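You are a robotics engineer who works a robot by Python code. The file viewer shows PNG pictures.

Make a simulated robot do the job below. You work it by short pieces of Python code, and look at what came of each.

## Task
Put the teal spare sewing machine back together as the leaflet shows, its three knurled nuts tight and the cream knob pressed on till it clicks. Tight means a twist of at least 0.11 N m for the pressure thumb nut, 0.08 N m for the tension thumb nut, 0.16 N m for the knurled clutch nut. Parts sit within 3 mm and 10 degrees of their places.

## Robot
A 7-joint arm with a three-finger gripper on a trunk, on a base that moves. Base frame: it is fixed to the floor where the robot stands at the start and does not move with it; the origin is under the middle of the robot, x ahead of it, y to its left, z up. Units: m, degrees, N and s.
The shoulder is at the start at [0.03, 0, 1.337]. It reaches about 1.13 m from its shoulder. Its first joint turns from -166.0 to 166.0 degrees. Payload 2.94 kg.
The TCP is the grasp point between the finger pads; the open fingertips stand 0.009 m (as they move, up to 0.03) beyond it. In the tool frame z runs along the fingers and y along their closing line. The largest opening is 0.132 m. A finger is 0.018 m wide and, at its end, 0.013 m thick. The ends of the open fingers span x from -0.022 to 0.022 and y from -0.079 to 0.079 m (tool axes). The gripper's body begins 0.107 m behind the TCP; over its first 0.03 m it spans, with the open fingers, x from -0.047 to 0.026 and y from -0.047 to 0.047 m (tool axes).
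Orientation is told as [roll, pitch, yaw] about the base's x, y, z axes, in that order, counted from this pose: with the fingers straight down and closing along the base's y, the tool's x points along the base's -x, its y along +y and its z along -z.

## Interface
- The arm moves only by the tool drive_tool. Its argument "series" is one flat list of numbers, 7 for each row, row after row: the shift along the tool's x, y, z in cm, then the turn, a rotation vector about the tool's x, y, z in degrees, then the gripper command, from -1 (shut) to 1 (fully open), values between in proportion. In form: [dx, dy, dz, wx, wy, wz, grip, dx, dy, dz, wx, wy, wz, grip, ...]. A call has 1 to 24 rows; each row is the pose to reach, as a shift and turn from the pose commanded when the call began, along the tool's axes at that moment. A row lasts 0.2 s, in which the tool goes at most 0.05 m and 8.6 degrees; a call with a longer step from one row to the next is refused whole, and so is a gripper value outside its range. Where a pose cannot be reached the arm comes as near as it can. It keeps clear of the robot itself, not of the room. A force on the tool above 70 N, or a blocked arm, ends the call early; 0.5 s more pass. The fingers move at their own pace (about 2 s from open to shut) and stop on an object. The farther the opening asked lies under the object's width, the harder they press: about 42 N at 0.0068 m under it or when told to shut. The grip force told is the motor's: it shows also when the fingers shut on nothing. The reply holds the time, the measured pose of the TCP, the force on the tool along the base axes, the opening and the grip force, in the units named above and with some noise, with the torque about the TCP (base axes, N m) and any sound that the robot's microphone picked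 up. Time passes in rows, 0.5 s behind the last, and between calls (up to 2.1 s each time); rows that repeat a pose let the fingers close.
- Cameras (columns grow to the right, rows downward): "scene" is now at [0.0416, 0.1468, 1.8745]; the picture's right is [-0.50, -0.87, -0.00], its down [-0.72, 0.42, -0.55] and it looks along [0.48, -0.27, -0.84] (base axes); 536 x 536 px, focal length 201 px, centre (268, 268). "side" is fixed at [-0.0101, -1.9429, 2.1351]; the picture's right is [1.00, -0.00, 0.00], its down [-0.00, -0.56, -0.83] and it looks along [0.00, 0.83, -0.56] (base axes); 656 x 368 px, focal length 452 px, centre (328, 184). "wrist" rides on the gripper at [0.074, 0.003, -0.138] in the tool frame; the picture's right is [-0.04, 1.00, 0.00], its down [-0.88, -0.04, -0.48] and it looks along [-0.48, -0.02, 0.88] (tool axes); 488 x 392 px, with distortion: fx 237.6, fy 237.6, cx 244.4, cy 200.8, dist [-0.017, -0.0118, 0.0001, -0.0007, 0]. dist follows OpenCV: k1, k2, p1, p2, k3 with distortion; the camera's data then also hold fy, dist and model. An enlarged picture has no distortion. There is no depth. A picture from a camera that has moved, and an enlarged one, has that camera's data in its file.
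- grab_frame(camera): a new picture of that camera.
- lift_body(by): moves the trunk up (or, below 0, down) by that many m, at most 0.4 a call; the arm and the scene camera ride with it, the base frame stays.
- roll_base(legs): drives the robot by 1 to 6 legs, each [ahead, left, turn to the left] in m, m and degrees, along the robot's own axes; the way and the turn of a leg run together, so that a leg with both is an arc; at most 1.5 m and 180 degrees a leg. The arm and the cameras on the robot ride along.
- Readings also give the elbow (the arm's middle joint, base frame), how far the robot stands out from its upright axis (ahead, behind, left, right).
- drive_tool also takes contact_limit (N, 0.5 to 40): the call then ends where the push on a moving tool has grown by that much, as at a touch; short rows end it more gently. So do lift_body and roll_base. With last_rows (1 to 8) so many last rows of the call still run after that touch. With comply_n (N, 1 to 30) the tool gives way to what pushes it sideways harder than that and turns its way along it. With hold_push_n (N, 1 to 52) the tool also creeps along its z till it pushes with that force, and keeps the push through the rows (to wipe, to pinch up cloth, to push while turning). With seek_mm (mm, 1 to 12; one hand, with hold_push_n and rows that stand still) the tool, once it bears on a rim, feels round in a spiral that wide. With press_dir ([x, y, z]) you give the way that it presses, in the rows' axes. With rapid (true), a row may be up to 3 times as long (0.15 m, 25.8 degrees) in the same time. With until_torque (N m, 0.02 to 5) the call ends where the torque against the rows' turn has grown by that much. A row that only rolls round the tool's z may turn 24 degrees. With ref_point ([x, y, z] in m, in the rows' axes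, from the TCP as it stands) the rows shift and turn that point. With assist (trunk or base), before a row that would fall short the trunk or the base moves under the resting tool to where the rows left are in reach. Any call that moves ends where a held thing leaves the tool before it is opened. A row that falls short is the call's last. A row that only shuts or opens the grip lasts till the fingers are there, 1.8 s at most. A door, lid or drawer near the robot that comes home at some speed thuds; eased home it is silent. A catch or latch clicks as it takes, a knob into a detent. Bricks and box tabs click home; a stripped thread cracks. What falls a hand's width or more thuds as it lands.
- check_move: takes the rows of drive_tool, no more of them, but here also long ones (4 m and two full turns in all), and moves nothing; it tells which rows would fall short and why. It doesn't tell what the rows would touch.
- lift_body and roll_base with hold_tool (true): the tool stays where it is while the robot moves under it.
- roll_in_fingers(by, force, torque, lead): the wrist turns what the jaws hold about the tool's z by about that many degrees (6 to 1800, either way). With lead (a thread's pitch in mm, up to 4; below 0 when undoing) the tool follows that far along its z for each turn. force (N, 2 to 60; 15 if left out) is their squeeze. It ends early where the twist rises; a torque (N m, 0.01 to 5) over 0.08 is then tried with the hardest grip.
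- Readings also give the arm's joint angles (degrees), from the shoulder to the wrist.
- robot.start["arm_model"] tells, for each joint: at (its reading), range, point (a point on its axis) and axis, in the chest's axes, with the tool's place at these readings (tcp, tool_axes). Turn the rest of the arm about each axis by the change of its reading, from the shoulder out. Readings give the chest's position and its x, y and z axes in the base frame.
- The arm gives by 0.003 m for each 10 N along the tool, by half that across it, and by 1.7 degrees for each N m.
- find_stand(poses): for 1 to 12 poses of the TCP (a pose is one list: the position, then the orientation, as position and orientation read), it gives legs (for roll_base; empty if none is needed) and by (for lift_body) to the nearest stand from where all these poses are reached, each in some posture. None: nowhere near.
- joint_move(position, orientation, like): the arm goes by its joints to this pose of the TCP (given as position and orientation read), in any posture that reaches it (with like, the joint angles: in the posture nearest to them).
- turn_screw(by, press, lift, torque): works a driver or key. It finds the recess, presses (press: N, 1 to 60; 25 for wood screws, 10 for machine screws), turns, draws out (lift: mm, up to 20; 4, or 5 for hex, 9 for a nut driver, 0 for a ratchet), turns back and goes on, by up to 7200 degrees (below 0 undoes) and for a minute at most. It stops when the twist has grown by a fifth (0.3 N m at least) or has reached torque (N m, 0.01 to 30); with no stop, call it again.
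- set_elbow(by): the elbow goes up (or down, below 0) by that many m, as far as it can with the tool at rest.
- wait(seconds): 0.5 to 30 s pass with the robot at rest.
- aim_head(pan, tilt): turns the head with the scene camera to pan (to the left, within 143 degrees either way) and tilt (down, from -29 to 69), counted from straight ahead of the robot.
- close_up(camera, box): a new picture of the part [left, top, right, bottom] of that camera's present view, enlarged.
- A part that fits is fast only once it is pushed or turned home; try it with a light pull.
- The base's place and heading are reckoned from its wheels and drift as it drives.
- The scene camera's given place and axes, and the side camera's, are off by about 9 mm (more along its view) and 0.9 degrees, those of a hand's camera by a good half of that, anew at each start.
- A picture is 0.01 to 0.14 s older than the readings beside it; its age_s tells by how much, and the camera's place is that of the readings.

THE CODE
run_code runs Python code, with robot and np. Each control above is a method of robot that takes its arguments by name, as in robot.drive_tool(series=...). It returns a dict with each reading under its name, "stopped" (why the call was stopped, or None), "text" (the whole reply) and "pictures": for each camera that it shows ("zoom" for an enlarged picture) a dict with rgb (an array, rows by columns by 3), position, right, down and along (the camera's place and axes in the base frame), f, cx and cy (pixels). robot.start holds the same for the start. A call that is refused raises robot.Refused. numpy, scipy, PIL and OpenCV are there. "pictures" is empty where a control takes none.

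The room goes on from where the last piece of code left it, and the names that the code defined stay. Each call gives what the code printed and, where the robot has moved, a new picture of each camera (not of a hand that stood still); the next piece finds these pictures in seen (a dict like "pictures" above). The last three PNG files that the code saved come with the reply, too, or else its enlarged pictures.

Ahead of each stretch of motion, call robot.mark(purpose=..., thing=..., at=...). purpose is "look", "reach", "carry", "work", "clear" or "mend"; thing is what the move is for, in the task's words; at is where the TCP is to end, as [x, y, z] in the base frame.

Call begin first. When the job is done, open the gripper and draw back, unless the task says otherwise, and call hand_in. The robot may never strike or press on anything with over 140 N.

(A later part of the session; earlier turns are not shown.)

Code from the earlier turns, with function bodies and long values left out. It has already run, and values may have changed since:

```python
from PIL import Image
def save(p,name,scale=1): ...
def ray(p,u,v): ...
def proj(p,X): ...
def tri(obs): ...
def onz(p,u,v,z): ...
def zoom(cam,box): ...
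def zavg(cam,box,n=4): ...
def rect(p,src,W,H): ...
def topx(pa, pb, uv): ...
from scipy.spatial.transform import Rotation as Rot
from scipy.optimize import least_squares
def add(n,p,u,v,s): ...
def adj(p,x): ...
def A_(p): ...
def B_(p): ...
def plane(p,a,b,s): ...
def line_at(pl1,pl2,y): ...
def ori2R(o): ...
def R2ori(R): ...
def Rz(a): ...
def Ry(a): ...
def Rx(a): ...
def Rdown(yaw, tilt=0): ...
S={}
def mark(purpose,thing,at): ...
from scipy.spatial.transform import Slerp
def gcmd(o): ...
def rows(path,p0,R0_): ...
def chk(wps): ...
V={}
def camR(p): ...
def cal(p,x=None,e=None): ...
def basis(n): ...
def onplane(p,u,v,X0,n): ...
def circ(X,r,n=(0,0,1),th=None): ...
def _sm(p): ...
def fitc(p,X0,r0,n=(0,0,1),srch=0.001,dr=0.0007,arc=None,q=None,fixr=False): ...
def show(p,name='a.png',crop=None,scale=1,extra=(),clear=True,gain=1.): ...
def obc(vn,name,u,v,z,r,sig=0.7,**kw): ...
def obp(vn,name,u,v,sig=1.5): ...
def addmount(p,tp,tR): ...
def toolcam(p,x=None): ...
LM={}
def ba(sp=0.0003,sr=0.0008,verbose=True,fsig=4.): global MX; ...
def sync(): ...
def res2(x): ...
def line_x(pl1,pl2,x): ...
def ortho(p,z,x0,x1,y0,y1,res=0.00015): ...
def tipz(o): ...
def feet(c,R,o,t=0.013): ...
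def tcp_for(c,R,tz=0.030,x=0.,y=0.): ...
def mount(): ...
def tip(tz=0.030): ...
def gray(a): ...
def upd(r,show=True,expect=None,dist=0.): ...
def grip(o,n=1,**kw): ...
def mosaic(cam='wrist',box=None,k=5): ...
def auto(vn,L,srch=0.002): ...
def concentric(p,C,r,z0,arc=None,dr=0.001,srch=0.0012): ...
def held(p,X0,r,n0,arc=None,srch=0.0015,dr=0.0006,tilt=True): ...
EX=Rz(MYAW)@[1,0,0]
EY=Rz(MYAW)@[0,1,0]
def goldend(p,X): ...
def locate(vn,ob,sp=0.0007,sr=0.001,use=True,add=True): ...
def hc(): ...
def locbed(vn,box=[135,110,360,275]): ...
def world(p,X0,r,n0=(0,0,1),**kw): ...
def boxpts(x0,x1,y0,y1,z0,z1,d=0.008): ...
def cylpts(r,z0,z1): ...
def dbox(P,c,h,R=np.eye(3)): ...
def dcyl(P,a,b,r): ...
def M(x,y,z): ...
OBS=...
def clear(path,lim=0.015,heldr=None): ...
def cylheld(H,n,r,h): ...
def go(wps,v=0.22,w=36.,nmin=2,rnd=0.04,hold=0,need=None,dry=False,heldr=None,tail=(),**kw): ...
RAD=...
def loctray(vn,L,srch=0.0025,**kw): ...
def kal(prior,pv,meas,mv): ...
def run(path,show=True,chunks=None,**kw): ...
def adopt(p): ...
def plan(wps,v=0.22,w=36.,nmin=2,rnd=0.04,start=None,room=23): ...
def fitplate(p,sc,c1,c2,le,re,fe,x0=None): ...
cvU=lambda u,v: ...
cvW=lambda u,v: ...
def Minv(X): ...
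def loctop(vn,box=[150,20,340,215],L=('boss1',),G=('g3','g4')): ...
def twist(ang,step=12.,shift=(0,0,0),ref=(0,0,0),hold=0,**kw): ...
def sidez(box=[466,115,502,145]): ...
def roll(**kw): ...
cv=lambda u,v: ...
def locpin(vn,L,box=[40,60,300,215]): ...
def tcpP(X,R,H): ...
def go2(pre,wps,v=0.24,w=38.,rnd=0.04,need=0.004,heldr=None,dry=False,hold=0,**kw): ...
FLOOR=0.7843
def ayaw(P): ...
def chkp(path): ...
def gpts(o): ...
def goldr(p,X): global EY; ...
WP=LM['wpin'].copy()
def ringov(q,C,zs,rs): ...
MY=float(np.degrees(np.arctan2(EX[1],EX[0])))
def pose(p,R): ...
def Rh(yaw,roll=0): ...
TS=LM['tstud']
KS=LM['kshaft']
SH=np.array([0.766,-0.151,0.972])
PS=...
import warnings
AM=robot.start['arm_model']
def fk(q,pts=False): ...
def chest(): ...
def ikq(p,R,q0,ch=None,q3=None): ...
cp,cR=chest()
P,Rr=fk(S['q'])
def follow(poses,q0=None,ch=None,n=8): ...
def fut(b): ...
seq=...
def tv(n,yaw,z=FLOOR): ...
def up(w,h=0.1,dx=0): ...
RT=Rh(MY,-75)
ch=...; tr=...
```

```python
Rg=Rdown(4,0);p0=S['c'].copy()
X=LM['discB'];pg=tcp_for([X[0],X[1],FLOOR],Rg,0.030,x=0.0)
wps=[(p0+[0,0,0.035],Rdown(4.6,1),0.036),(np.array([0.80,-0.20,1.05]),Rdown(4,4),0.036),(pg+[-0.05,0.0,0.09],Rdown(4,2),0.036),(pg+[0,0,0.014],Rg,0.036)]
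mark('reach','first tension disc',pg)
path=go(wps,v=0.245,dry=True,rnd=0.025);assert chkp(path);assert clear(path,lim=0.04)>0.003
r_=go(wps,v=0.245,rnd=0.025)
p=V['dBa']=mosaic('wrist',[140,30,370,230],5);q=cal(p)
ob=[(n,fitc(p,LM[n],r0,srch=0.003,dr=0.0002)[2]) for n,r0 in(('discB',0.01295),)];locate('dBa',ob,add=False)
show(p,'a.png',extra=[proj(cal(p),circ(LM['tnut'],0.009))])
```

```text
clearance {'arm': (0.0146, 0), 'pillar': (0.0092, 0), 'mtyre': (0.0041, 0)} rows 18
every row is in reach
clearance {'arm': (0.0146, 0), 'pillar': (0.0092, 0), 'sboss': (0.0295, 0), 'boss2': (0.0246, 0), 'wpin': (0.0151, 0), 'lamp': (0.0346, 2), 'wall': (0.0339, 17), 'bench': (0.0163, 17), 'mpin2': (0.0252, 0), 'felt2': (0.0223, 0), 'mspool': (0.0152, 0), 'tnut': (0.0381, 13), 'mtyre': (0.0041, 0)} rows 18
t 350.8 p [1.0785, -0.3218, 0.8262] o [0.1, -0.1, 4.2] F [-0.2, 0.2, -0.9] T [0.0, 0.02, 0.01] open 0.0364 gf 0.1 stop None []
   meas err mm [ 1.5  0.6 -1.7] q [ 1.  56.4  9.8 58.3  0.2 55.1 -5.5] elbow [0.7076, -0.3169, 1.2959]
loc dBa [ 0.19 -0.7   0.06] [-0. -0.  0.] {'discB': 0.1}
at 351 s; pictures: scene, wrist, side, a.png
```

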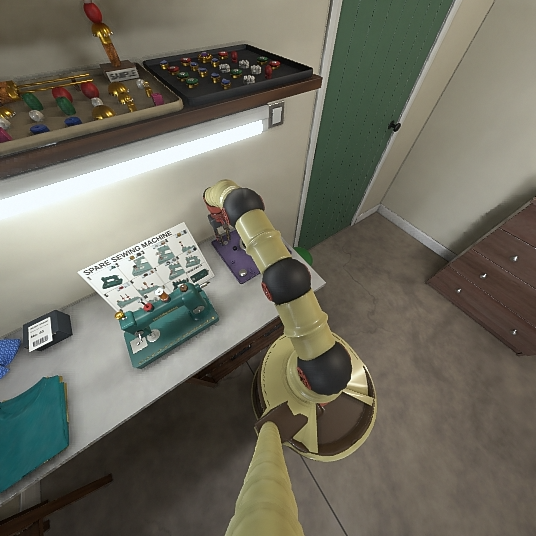

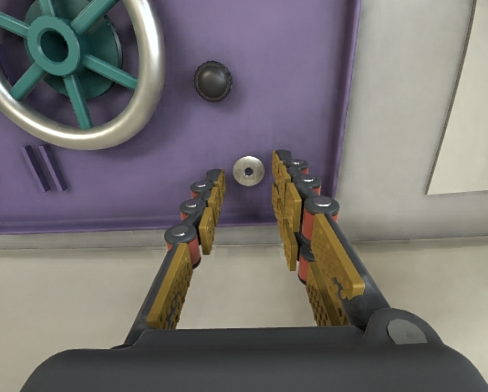

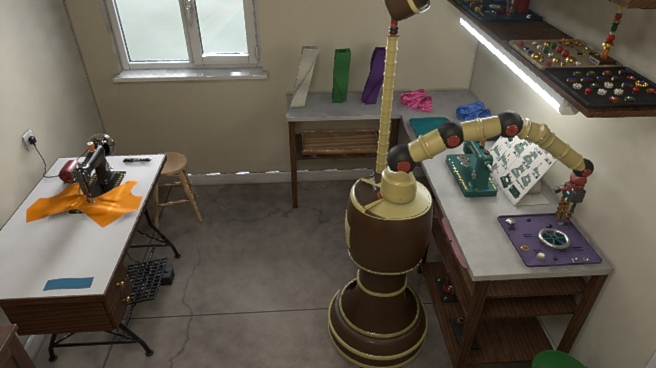

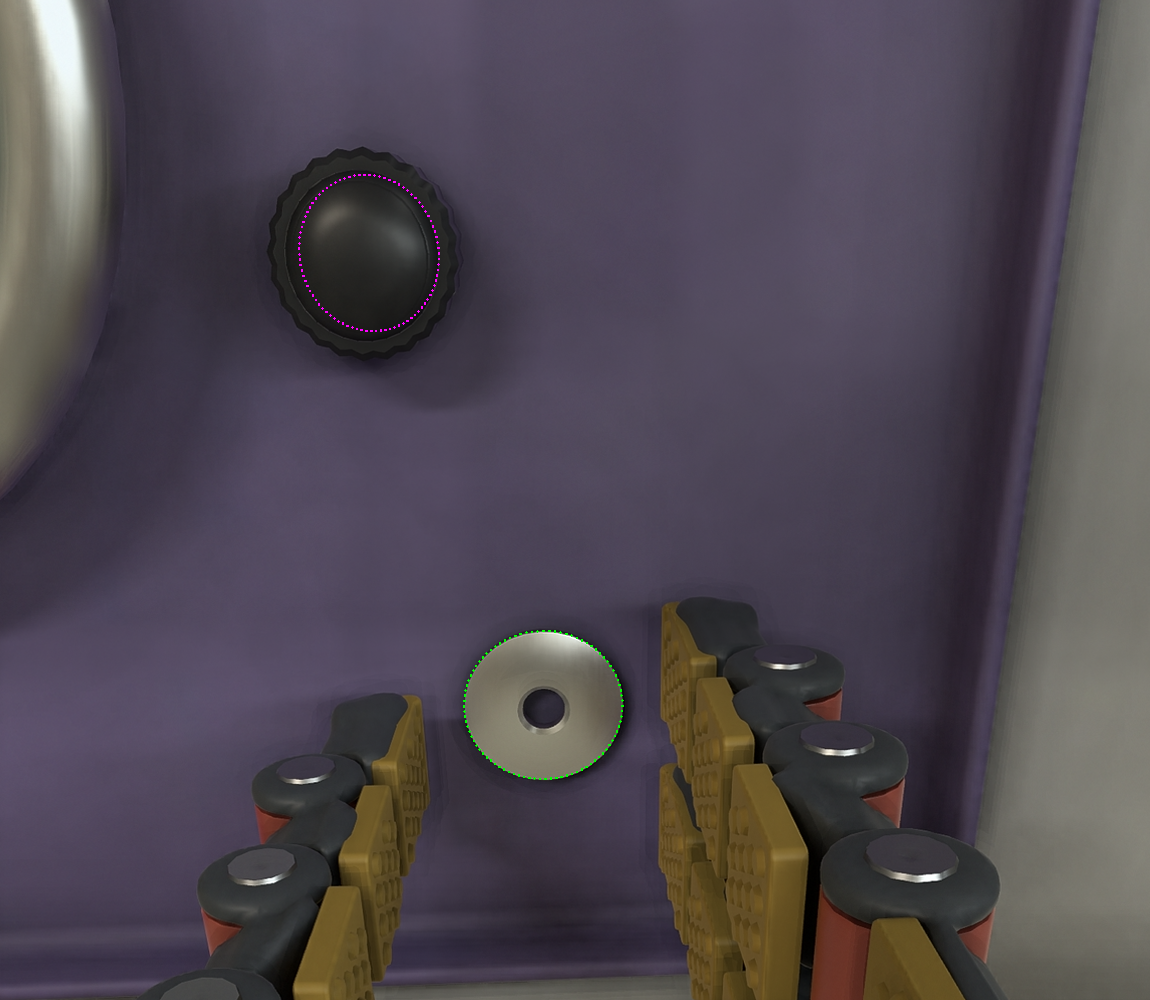

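```python
a_=Image.fromarray(V['b2']['rgb'][310:630,330:600][::-1,::-1]).resize((1080,1280),Image.LANCZOS);a_.save('b.png')
pf=V['dBf']=mosaic('wrist',[0,0,260,200],5);auto('dBf',[('discB',0.01295)]) if False else None
r_=go([(pg+[0,0,0.004],Rg,0.032),(pg-[0,0,0.003],Rg,0.032)],v=0.016,rnd=0.002,contact_limit=3)
p=V['dBb']=mosaic('wrist',[200,140,300,220],6)
ob=[(n,fitc(p,LM[n],0.01295,srch=0.002,dr=0.0002)[2]) for n in('discB',)];locate('dBb',ob,add=False)
Hh=S['R'].T@(LM['discB']-S['p']);print('disc in tool',Hh*1000, S['p'])
print(concentric(p,LM['discB'],0.0042,0.7875))
show(p,'a.png',scale=1.5)
```

```text
t 352.7 p [1.0782, -0.3217, 0.8141] o [0.0, 0.0, 4.2] F [-0.3, 0.2, 0.0] T [-0.01, -0.02, 0.03] open 0.0324 gf 0.2 stop stopped in row 7: the force on the tool changed by as much as was asked; the commanded pose now lies on the row's line, as far along as the tool got ["stopped in row 7: the force on the tool changed by as much as was asked; the commanded pose now lies on the row's line, as far along as the tool got"]
   meas err mm [1.6 0.2 2.1] q [ 1.  57.4 10.1 57.8  0.1 54.3 -5.4] elbow [0.7096, -0.3166, 1.2939]
loc dBb [-0.12 -0.44 -0.06] [-0.  0.  0.] {'discB': 0.0}
disc in tool [ 1.4604  0.3311 26.6173] [ 1.0776 -0.3223  0.8133]
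(array([ 1.0761, -0.3221,  0.7871]), np.float64(6.88))
at 353 s; pictures: scene, wrist, side, b.png, a.png
```

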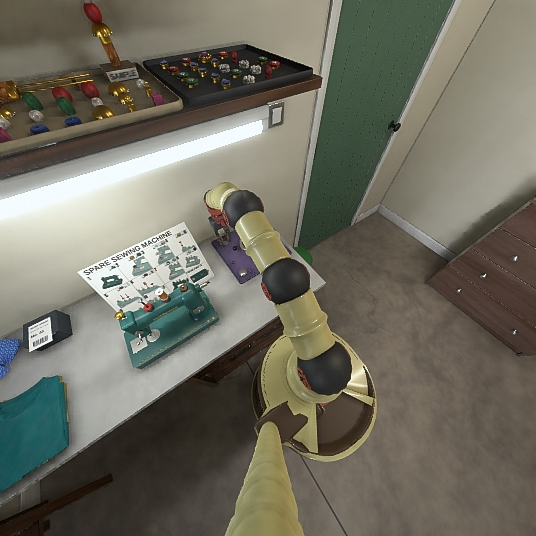

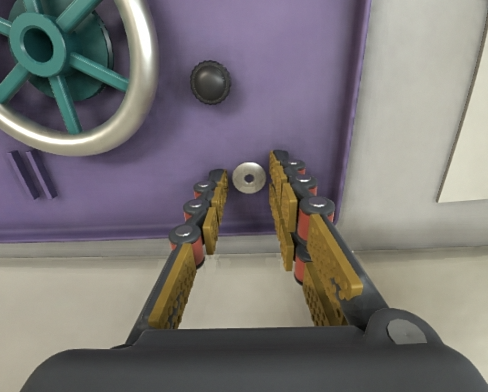

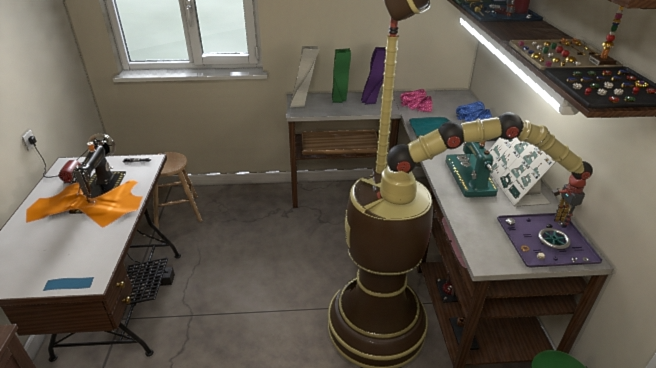

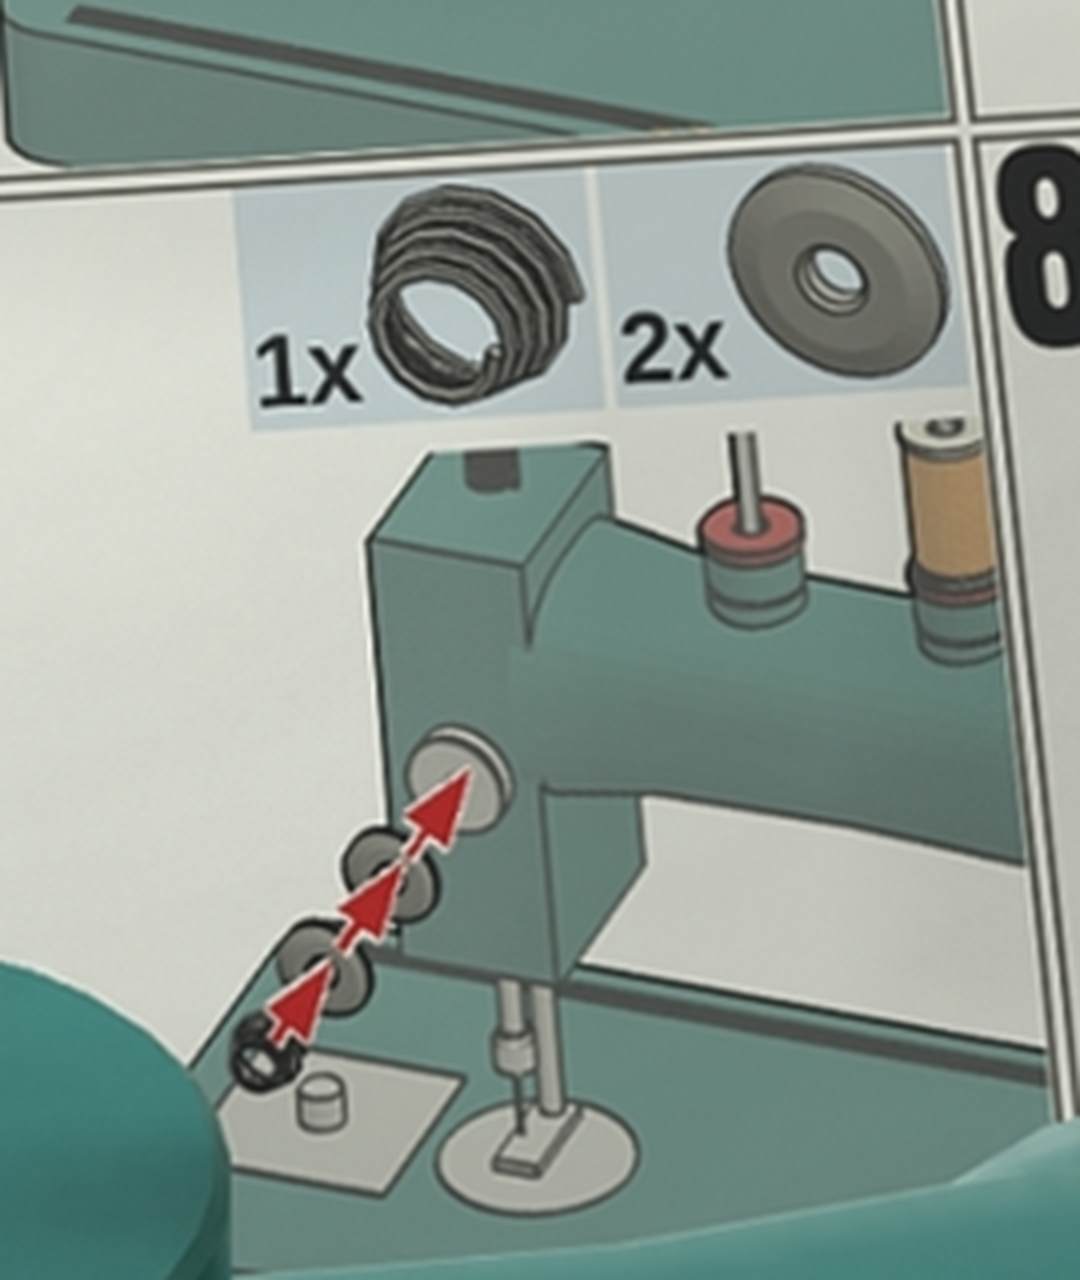

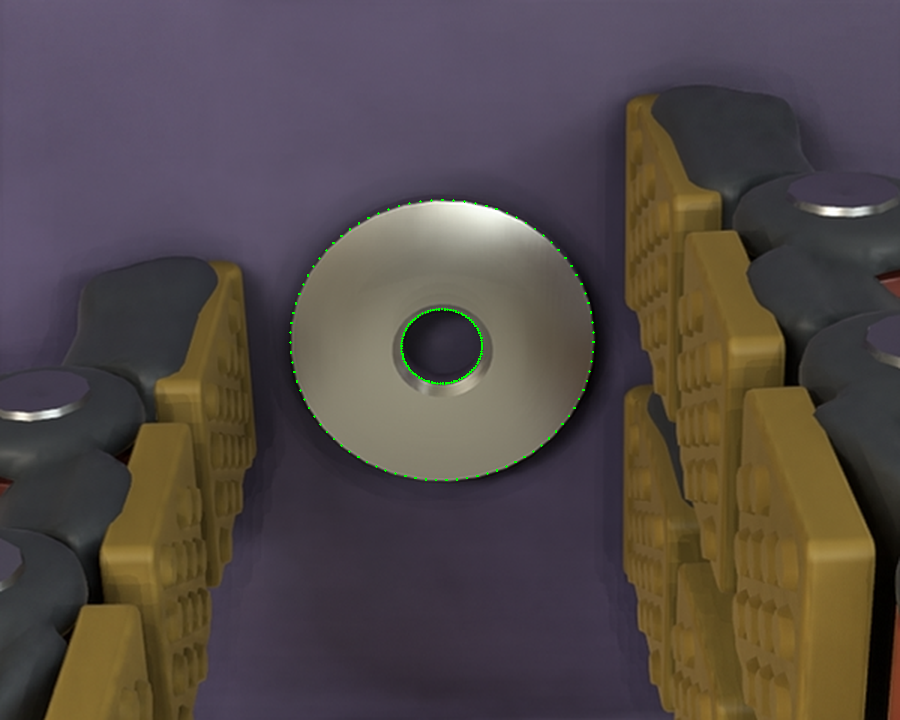

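```python
r_=grip(0.0213,2)
p=V['dBc']=mosaic('wrist',[200,140,300,220],6)
H,n=held(p,[0.001,0,0.0275],0.01295,[0,0,-1.]);print(H*1000,n)
print(fitc(p,[0.001,0,0.0268],0.00345,[0,0,1.],q=toolcam(p),srch=0.002,dr=0.0001)[0]*1000)
show(p,'a.png',scale=1.5)
```

```text
t 354.2 p [1.0787, -0.3215, 0.8168] o [-0.1, 0.1, 3.9] F [-0.6, 0.3, 0.4] T [-0.01, 0.01, -0.04] open 0.0211 gf 0.1 stop stopped in row 1: the held thing left the tool; the commanded pose is now the measured one ['mean force: [-0.08, -0.07, 1.03]', 'stopped in row 1: the held thing left the tool; the commanded pose is now the measured one']
[ 1.5158 -1.3135 29.2743] [ 0.0154 -0.0485 -0.9987]
[ 2.3828 -1.2828 26.8   ]
at 354 s; pictures: scene, wrist, side, a.png
```

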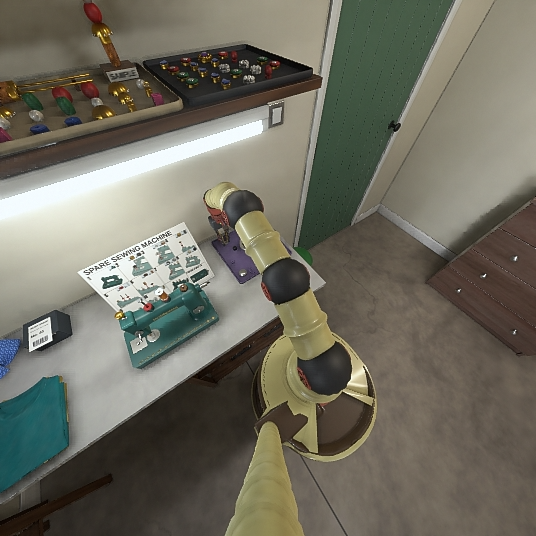

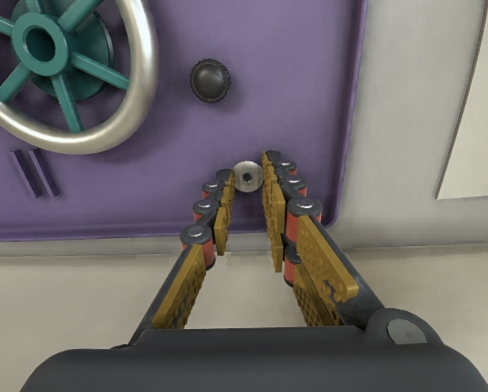

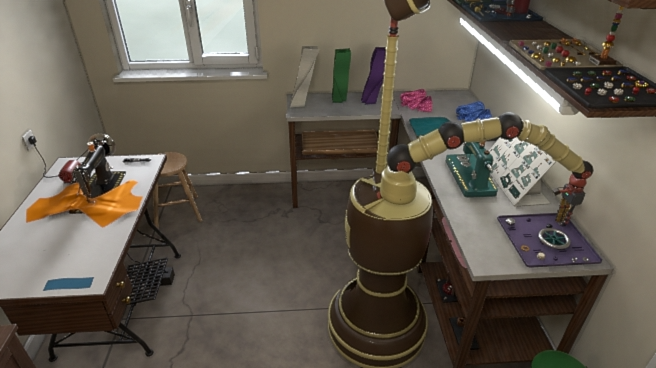

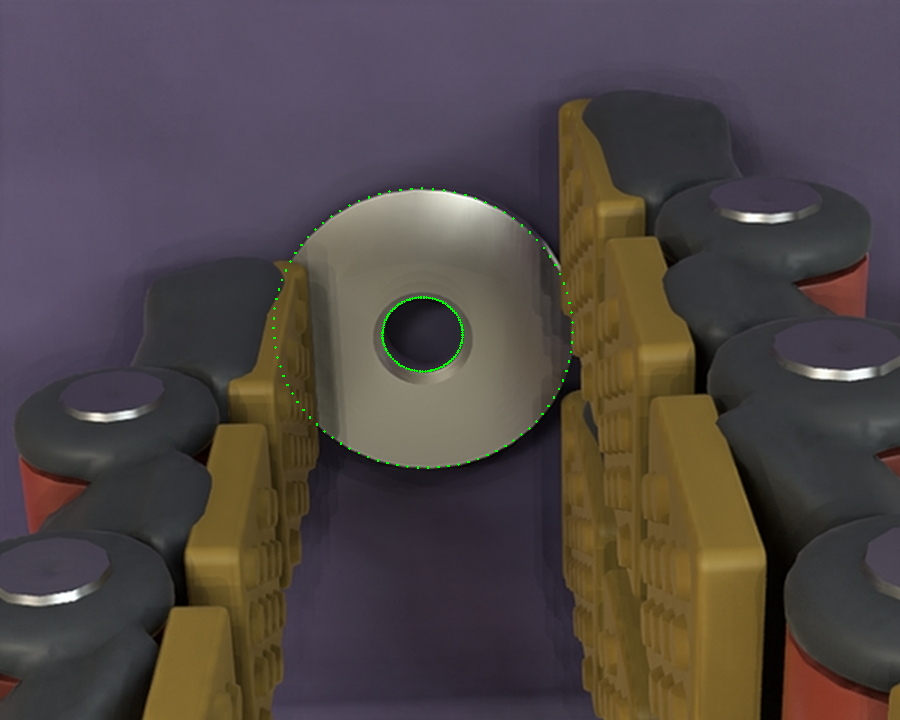

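```python
mark('mend','first tension disc',pg)
S['c']=S['p'].copy();S['g']=0.0213
p=V['dBc'];Xd,rr,uv=fitc(p,LM['discB']+[0,-0.001,0],0.01295,srch=0.002,dr=0.0001);print(Xd,rr)
c_=S['c']+[-0.0015,-0.0008,0.001]
r_=run([(S['c']+[0,0,0.001],Rg,0.0213),(c_,Rg,0.033),(c_,Rg,0.033),(c_,Rg,0.033)])
p=V['dBd']=mosaic('wrist',[0,0,300,220],5)
ob=[('wheel',fitc(p,LM['wheel'],RAD['wheel'],srch=0.002,dr=0.0003)[2])]
# same marks as seen before the slip
pf=V['dBf'];uvw=fitc(pf,LM['wheel'],RAD['wheel'],srch=0.002,dr=0.0003)[2];LM['wheel_b']=onz(cal(pf),*uvw,LM['wheel'][2])
locate('dBd',[('wheel_b',ob[0][1])],add=False)
Xd,rr,uv=fitc(p,LM['discB']+[0,-0.001,0],0.01295,srch=0.002,dr=0.0002);print(Xd,rr,S['R'].T@(Xd-S['p'])*1000)
show(p,'a.png')
```

```text
[ 1.0767 -0.3229  0.7867] 0.013036091954022989
t 355.6 p [1.0774, -0.3232, 0.8174] o [-0.1, 0.2, 3.9] F [0.8, 0.0, -0.7] T [0.02, 0.0, 0.0] open 0.0331 gf 0.1 stop None ['mean force: [0.14, 0.22, -0.06]']
   meas err mm [ 0.3 -1.1  0.5] q [ 1.  57.2 10.  57.8 -0.1 54.8 -5. ] elbow [0.7076, -0.3161, 1.2948]
loc dBd [ 0.13 -0.04  0.02] [-0.  0.  0.] {'wheel_b': 0.0}
[ 1.0768 -0.3233  0.7867] 0.01298361111111111 [ 0.1008 -0.1267 30.7236]
at 356 s; pictures: scene, wrist, side, a.png
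```

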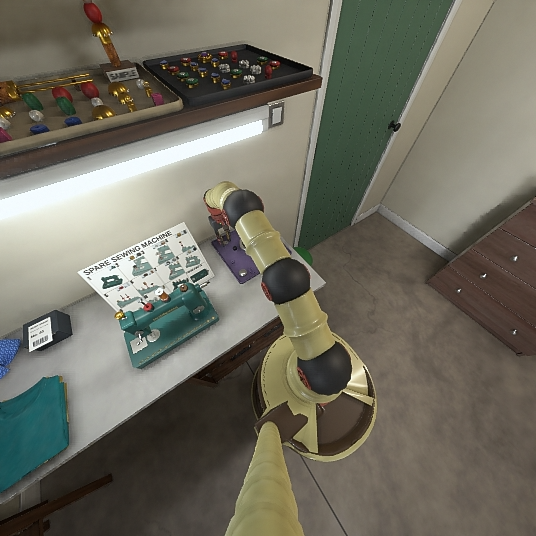

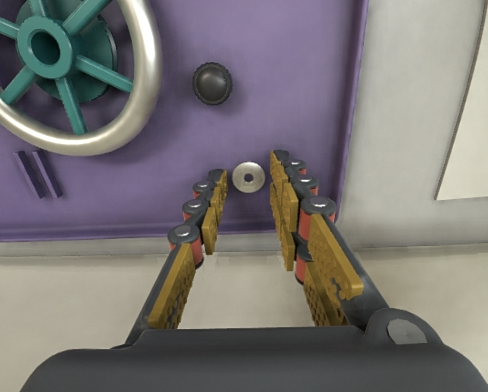

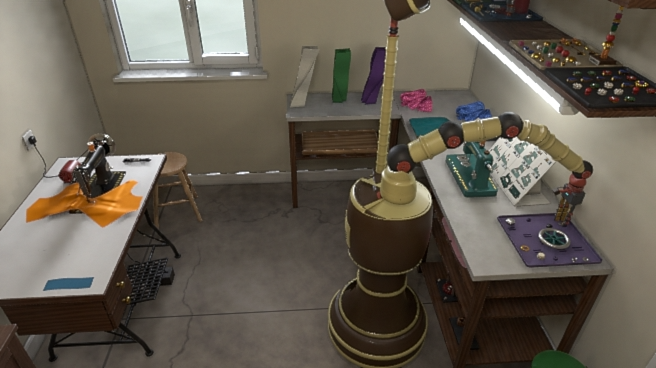

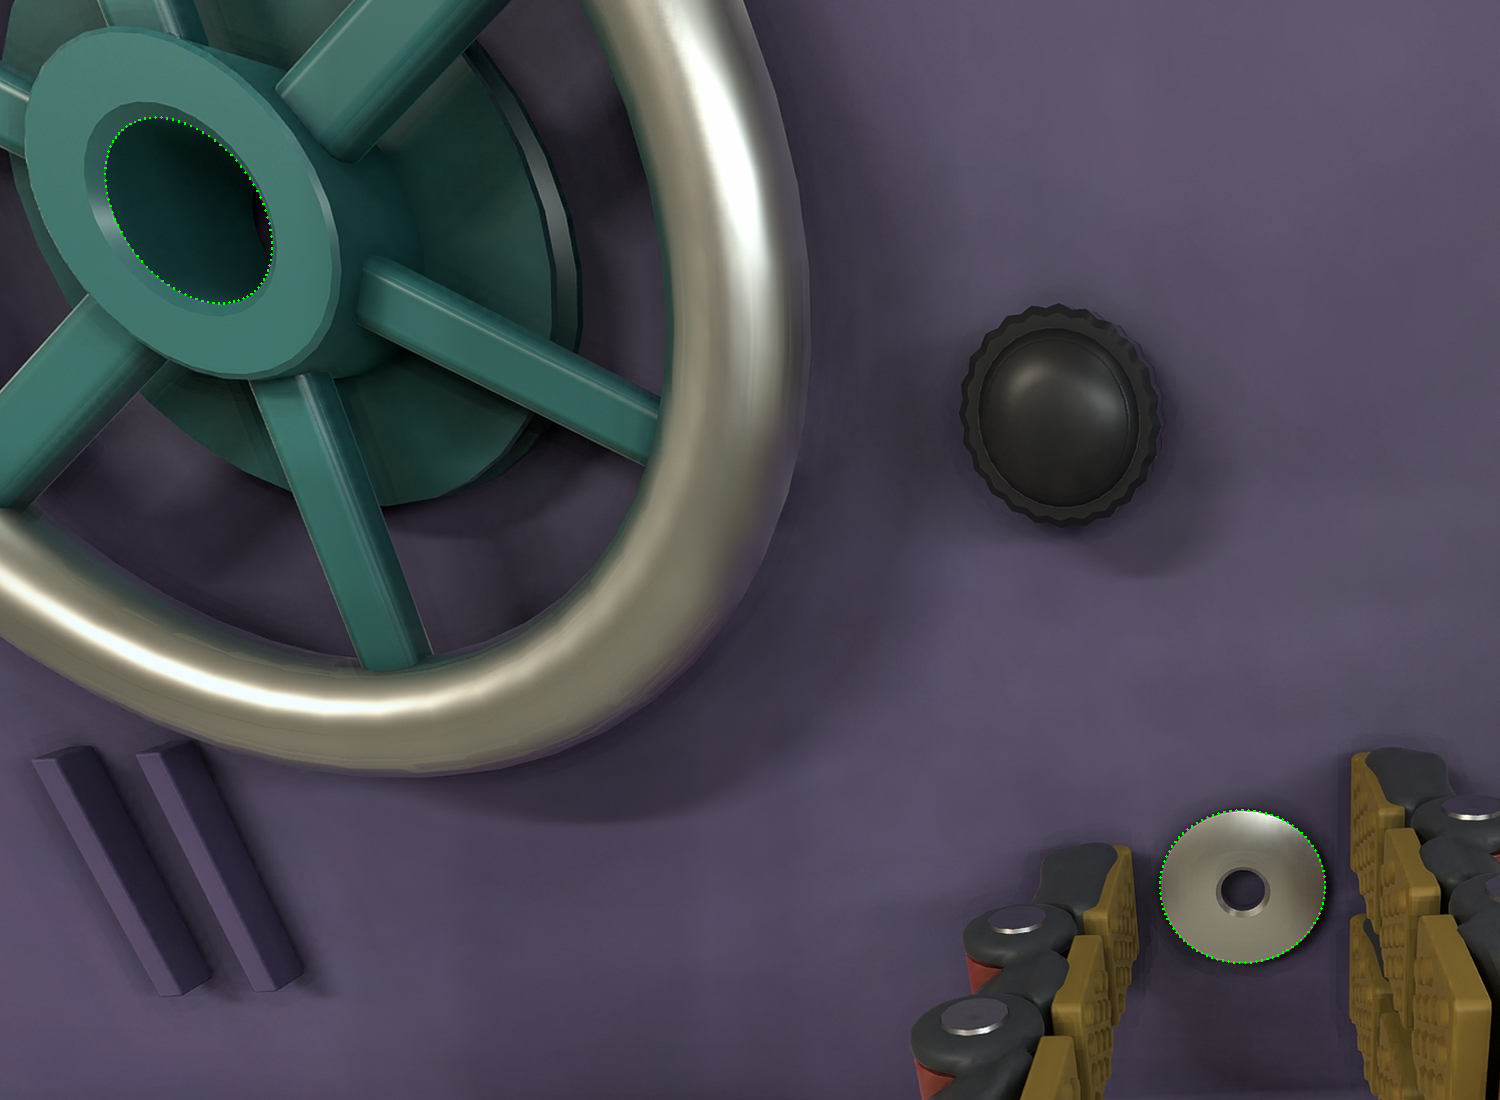

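```python
r_=grip(0.029,7,hold_push_n=8)
print(r_['text'][-400:])
p=V['dBe']=mosaic('wrist',[200,140,300,220],6)
H,n=held(p,[0.0,0,0.0275],0.01295,[0,0,-1.],tilt=False);print(H*1000)
show(p,'b.png',scale=1.5)
if r_['contact_force'][2]>4 and abs(H[1])<0.001:
    r_=grip(0.0230,3,hold_push_n=8)
    p=V['dBg']=mosaic('wrist',[200,140,300,220],6)
    H,n=held(p,[0.0,0,0.0275],0.01295,[0,0,-1.]);print(H*1000,n)
    show(p,'a.png',scale=1.5)
```

```text
t 357.6 p [1.078, -0.3233, 0.8141] o [0.1, 0.1, 3.9] F [-3.2, -0.2, 7.8] T [-0.04, 0.08, -0.03] open 0.0293 gf 0.0 stop None ['mean force: [-2.33, -0.16, 8.03]']
7.4, 0.2, 54.5, -5.2]
elbow: [0.7125, -0.3177, 1.2926]
joints allow a turn about the tool's z of: [170.0, -160.0]
trunk travel left (down, up): [-0.189, 0.351]
robot x, y, heading: [0.2684, -0.3077, -0.1]
stands out: [0.86, 0.302, 0.273, 0.27]
chest position: [0.2746, -0.3046, 1.1241]
chest axes: [[1.0, -0.0025, -0.0054], [0.0025, 1.0, -0.0008], [0.0054, 0.0008, 1.0]]
head pan, tilt: [-29.9, 56.5]
[ 0.2553  0.3948 26.378 ]
t 359.2 p [1.0772, -0.3236, 0.8136] o [0.0, 0.1, 3.9] F [-1.5, 0.2, 7.7] T [0.07, 0.04, 0.05] open 0.0254 gf 11.1 stop None ['mean force: [-2.3, -0.09, 7.81]']
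[ 0.4627  0.1053 26.6354] [ 0.0095 -0.0045 -0.9999]
at 359 s; pictures: scene, wrist, side, b.png, a.png
```

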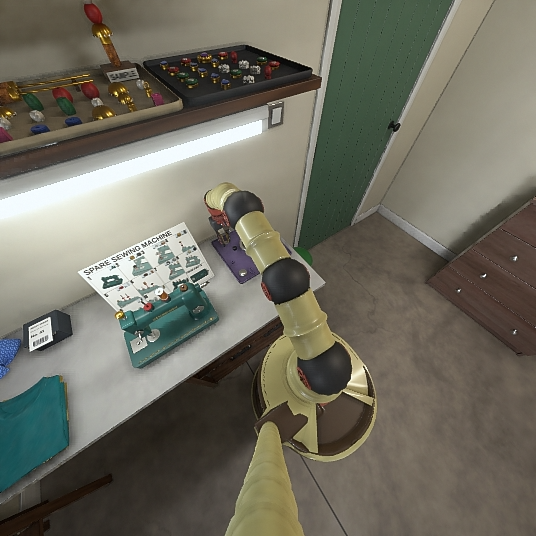

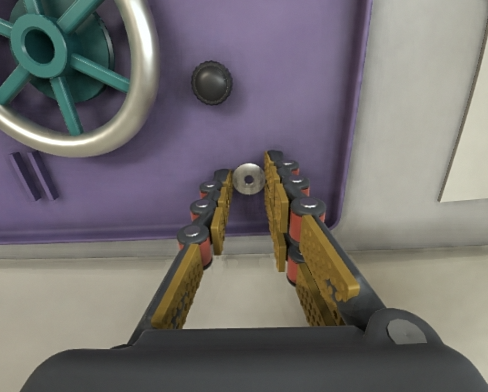

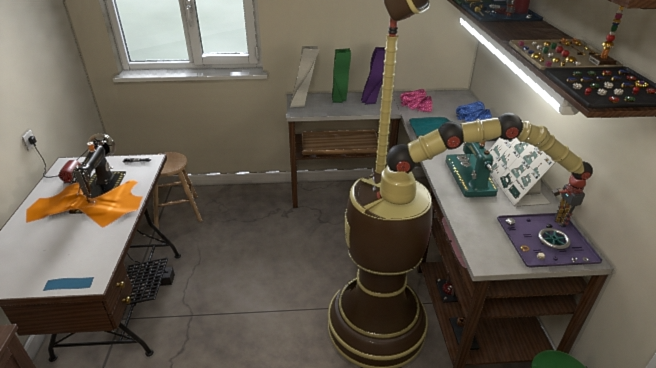

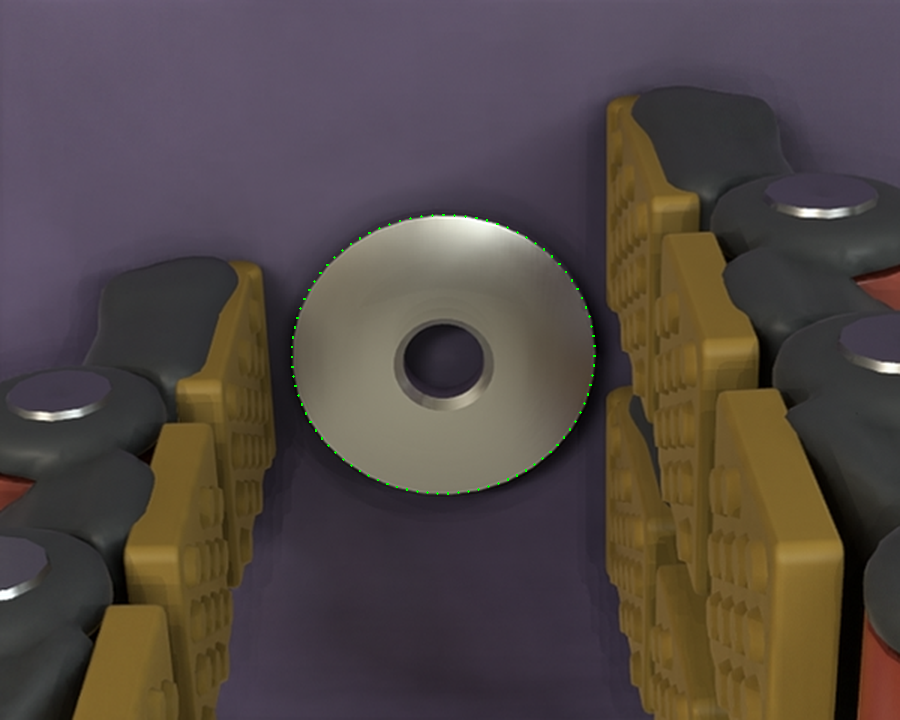

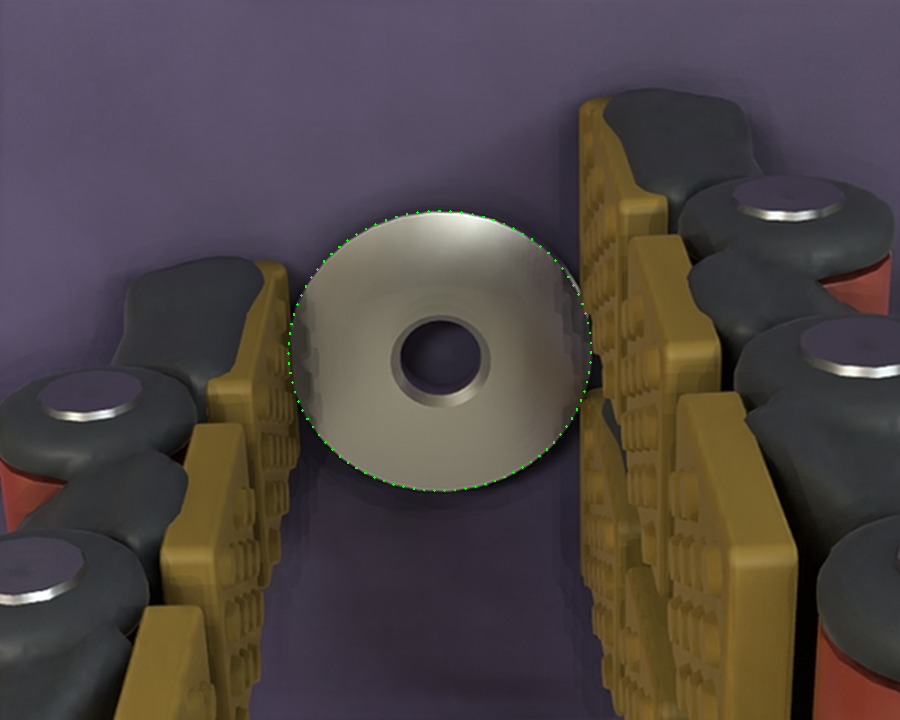

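```python
S['c']=S['p']-[0,0,0.005];S['cv']=0.001**2;g_=S['g']
mark('carry','first tension disc',TS)
r_=go([(S['p']+[-0.001,0,0.016],Rg,g_)],v=0.035)
p=V['dBh']=mosaic('wrist',[200,140,300,220],6)
H,n=held(p,[0.0,0,0.0275],0.01295,[0,0,-1.]);print(H*1000,n)
show(p,'a.png',scale=1.5)
```

```text
t 360.5 p [1.0763, -0.3231, 0.8307] o [-0.1, 0.1, 3.9] F [-0.2, 0.2, -0.6] T [-0.04, 0.01, 0.02] open 0.0254 gf 11.3 stop None []
   meas err mm [-0.5  0.   0.3] q [ 1.1 55.9 10.  58.5  0.  55.3 -5.1] elbow [0.7022, -0.316, 1.3027]
[ 0.5227  0.1184 26.4962] [ 0.0047 -0.0014 -1.    ]
at 361 s; pictures: scene, wrist, side, a.png
```

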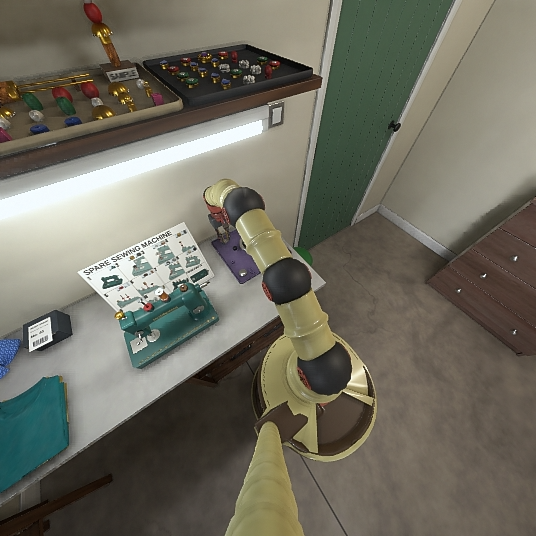

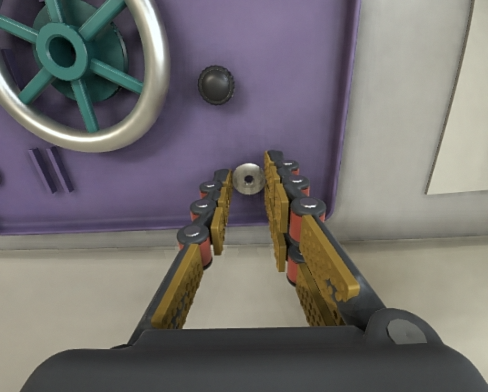

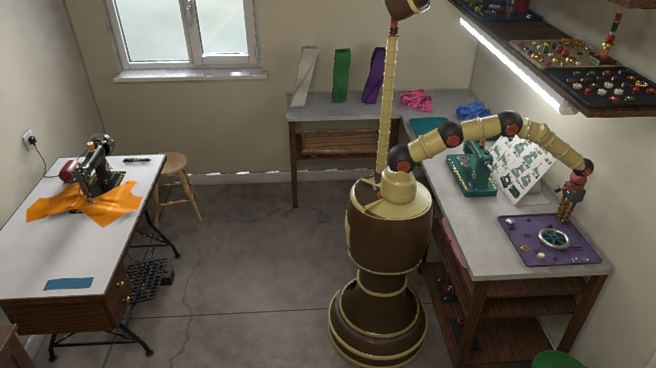

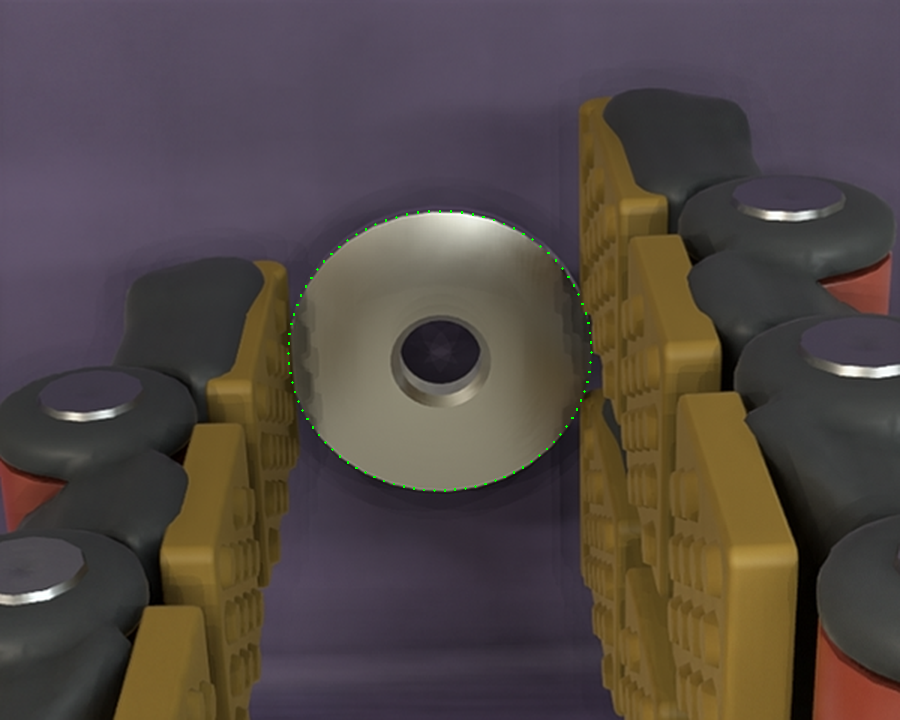

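```python
HD=np.array([0.0,0.0001,0.0299]);hd=cylheld(HD,[0,0,1.],0.013,0.003)
BF=(0.265,-0.39,25);ch,tr=fut(BF)
RT=Rh(MY,-75)
def slerpR(Ra,Rb,u): return Slerp([0,1],Rot.from_matrix([Ra,Rb]))(u).as_matrix()
W1=(np.array([0.645,-0.15,0.96]),Rdown(33,5))
pre=tr(*W1);print(pre[0],R2ori(pre[1]))
hov=tcpP(TS-EX*0.03,RT,HD)
W2=(np.array([0.605,0.04,0.955]),slerpR(W1[1],RT,0.62))
q=follow([(np.array([0.98,-0.31,0.90]),Rdown(5,2)),pre])
follow([W1,((W1[0]+W2[0])/2,slerpR(W1[1],RT,0.31)),W2,(hov-EX*0.012,RT),(hov,RT),(hov+EX*0.06,RT)],q0=q,ch=ch)
chk([(np.array([0.98,-0.31,0.90]),Rdown(5,2)),pre]+[tr(*w) for w in[W2,(hov,RT),(hov+EX*0.06,RT)]])
# the hand's way during the base's arc
a_=np.radians(25+0.1);dx,dy=Rz(0.1)[:2,:2]@(np.array(BF[:2])-[0.2684,-0.3077])
Vm=np.array([[np.sin(a_),-(1-np.cos(a_))],[1-np.cos(a_),np.sin(a_)]])/a_;leg=np.linalg.solve(Vm,[dx,dy]);print('leg',leg,(dx,dy))
```

```text
[ 0.7143 -0.2516  0.96  ] [ 0.  -5.   7.9]
[ 0.98 -0.31  0.9 ] [ 1. 36. 15. 80.  1. 46. -6.] 0.0
[ 0.714 -0.252  0.96 ] [ -7.  -1.  22. 123.   0.  30.  -1.] 0.0
[ 0.645 -0.15   0.96 ] [ -7.  -1.  22. 123.   0.  30.  -1.] 0.0
[ 0.625 -0.055  0.958] [-35.   3.  24. 124. -62.  32.  70.] 0.0
[0.605 0.04  0.955] [-54.  17.  27. 114. -83.  58.  93.] 0.0
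[0.604 0.132 0.951] [-60.  38.  30. 100. -99.  88.  93.] 0.0
[0.616 0.133 0.951] [ -59.   38.   30.  100. -100.   88.   93.] 0.0
[0.676 0.137 0.951] [ -52.   39.   29.   98. -107.   86.   92.] 0.0
every row is in reach
leg [-0.0212 -0.0803] (np.float64(-0.0032563542969917614), np.float64(-0.08230580876640767))
at 361 s; pictures: scene, wrist, side
```

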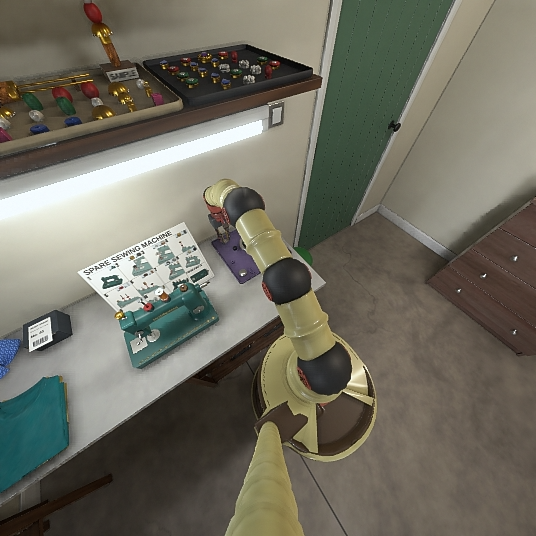

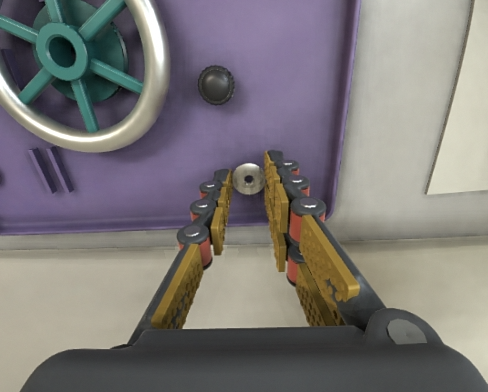

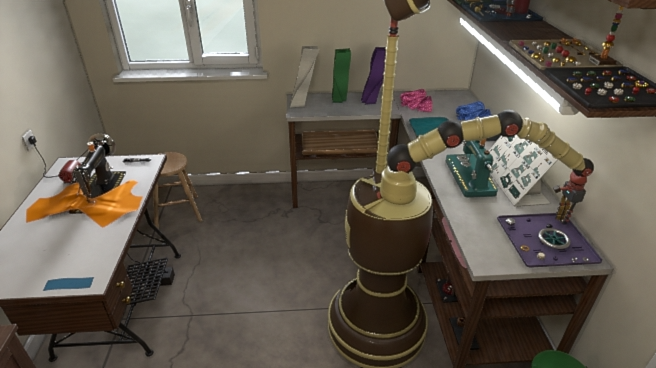

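```python
wps=[(np.array([1.06,-0.32,0.875]),Rdown(4,0),g_),(pre[0],pre[1],g_)]
r_=go(wps,v=0.22,need=0.01,heldr=hd)
assert S['open']>0.0245
r_=robot.roll_base(legs=[[float(leg[0]),float(leg[1]),25.1]]);upd(r_);S['cp']=(S['p'],0.003**2);S['c'],S['cv']=S['p'].copy(),0.0007**2
print(r_['text'])
p=V['K']=mosaic('wrist',[0,0,488,330],4);q=cal(p)
show(p,'a.png',scale=0.8,extra=[proj(q,LM[k]) for k in('kshaft','g1r','g2r','wpin','tstud','pt1')]+[proj(q,circ(LM['cnut'],0.016)),proj(q,circ(LM['hold1'],0.009))])
```

```text
clearance {} rows 16
t 363.9 p [0.7137, -0.2516, 0.9606] o [0.1, -5.0, 8.2] F [0.8, -1.2, -0.3] T [0.0, 0.01, 0.01] open 0.0254 gf 11.2 stop None []
   meas err mm [-1.4 -0.5 -0.3] q [ -7.5  -3.   25.9 120.9   0.5  31.1  -1.3] elbow [0.4106, -0.292, 1.5396]
t 365.7 p [0.6438, -0.15, 0.9607] o [-0.3, -5.1, 33.7] F [0.5, 1.0, -0.5] T [0.03, -0.03, -0.03] open 0.0254 gf 11.3 stop None []
time: 365.7
position: [0.6438, -0.15, 0.9607]
orientation: [-0.3, -5.1, 33.7]
contact_force: [0.5, 1.0, -0.5]
ft_torque: [0.03, -0.03, -0.03]
opening: 0.0254
grasp_force: 11.3
joint angles: [-7.7, -3.1, 26.0, 121.0, -0.3, 30.8, -0.4]
elbow: [0.3903, -0.3176, 1.5358]
trunk travel left (down, up): [-0.189, 0.351]
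robot x, y, heading: [0.2639, -0.392, 25.0]
stands out: [0.483, 0.295, 0.275, 0.27]
chest position: [0.2678, -0.3875, 1.1236]
chest axes: [[0.9049, 0.4255, -0.0035], [-0.4255, 0.9049, -0.0017], [0.0025, 0.0031, 1.0]]
head pan, tilt: [-29.9, 56.5]
at 366 s; pictures: scene, wrist, side, a.png
```

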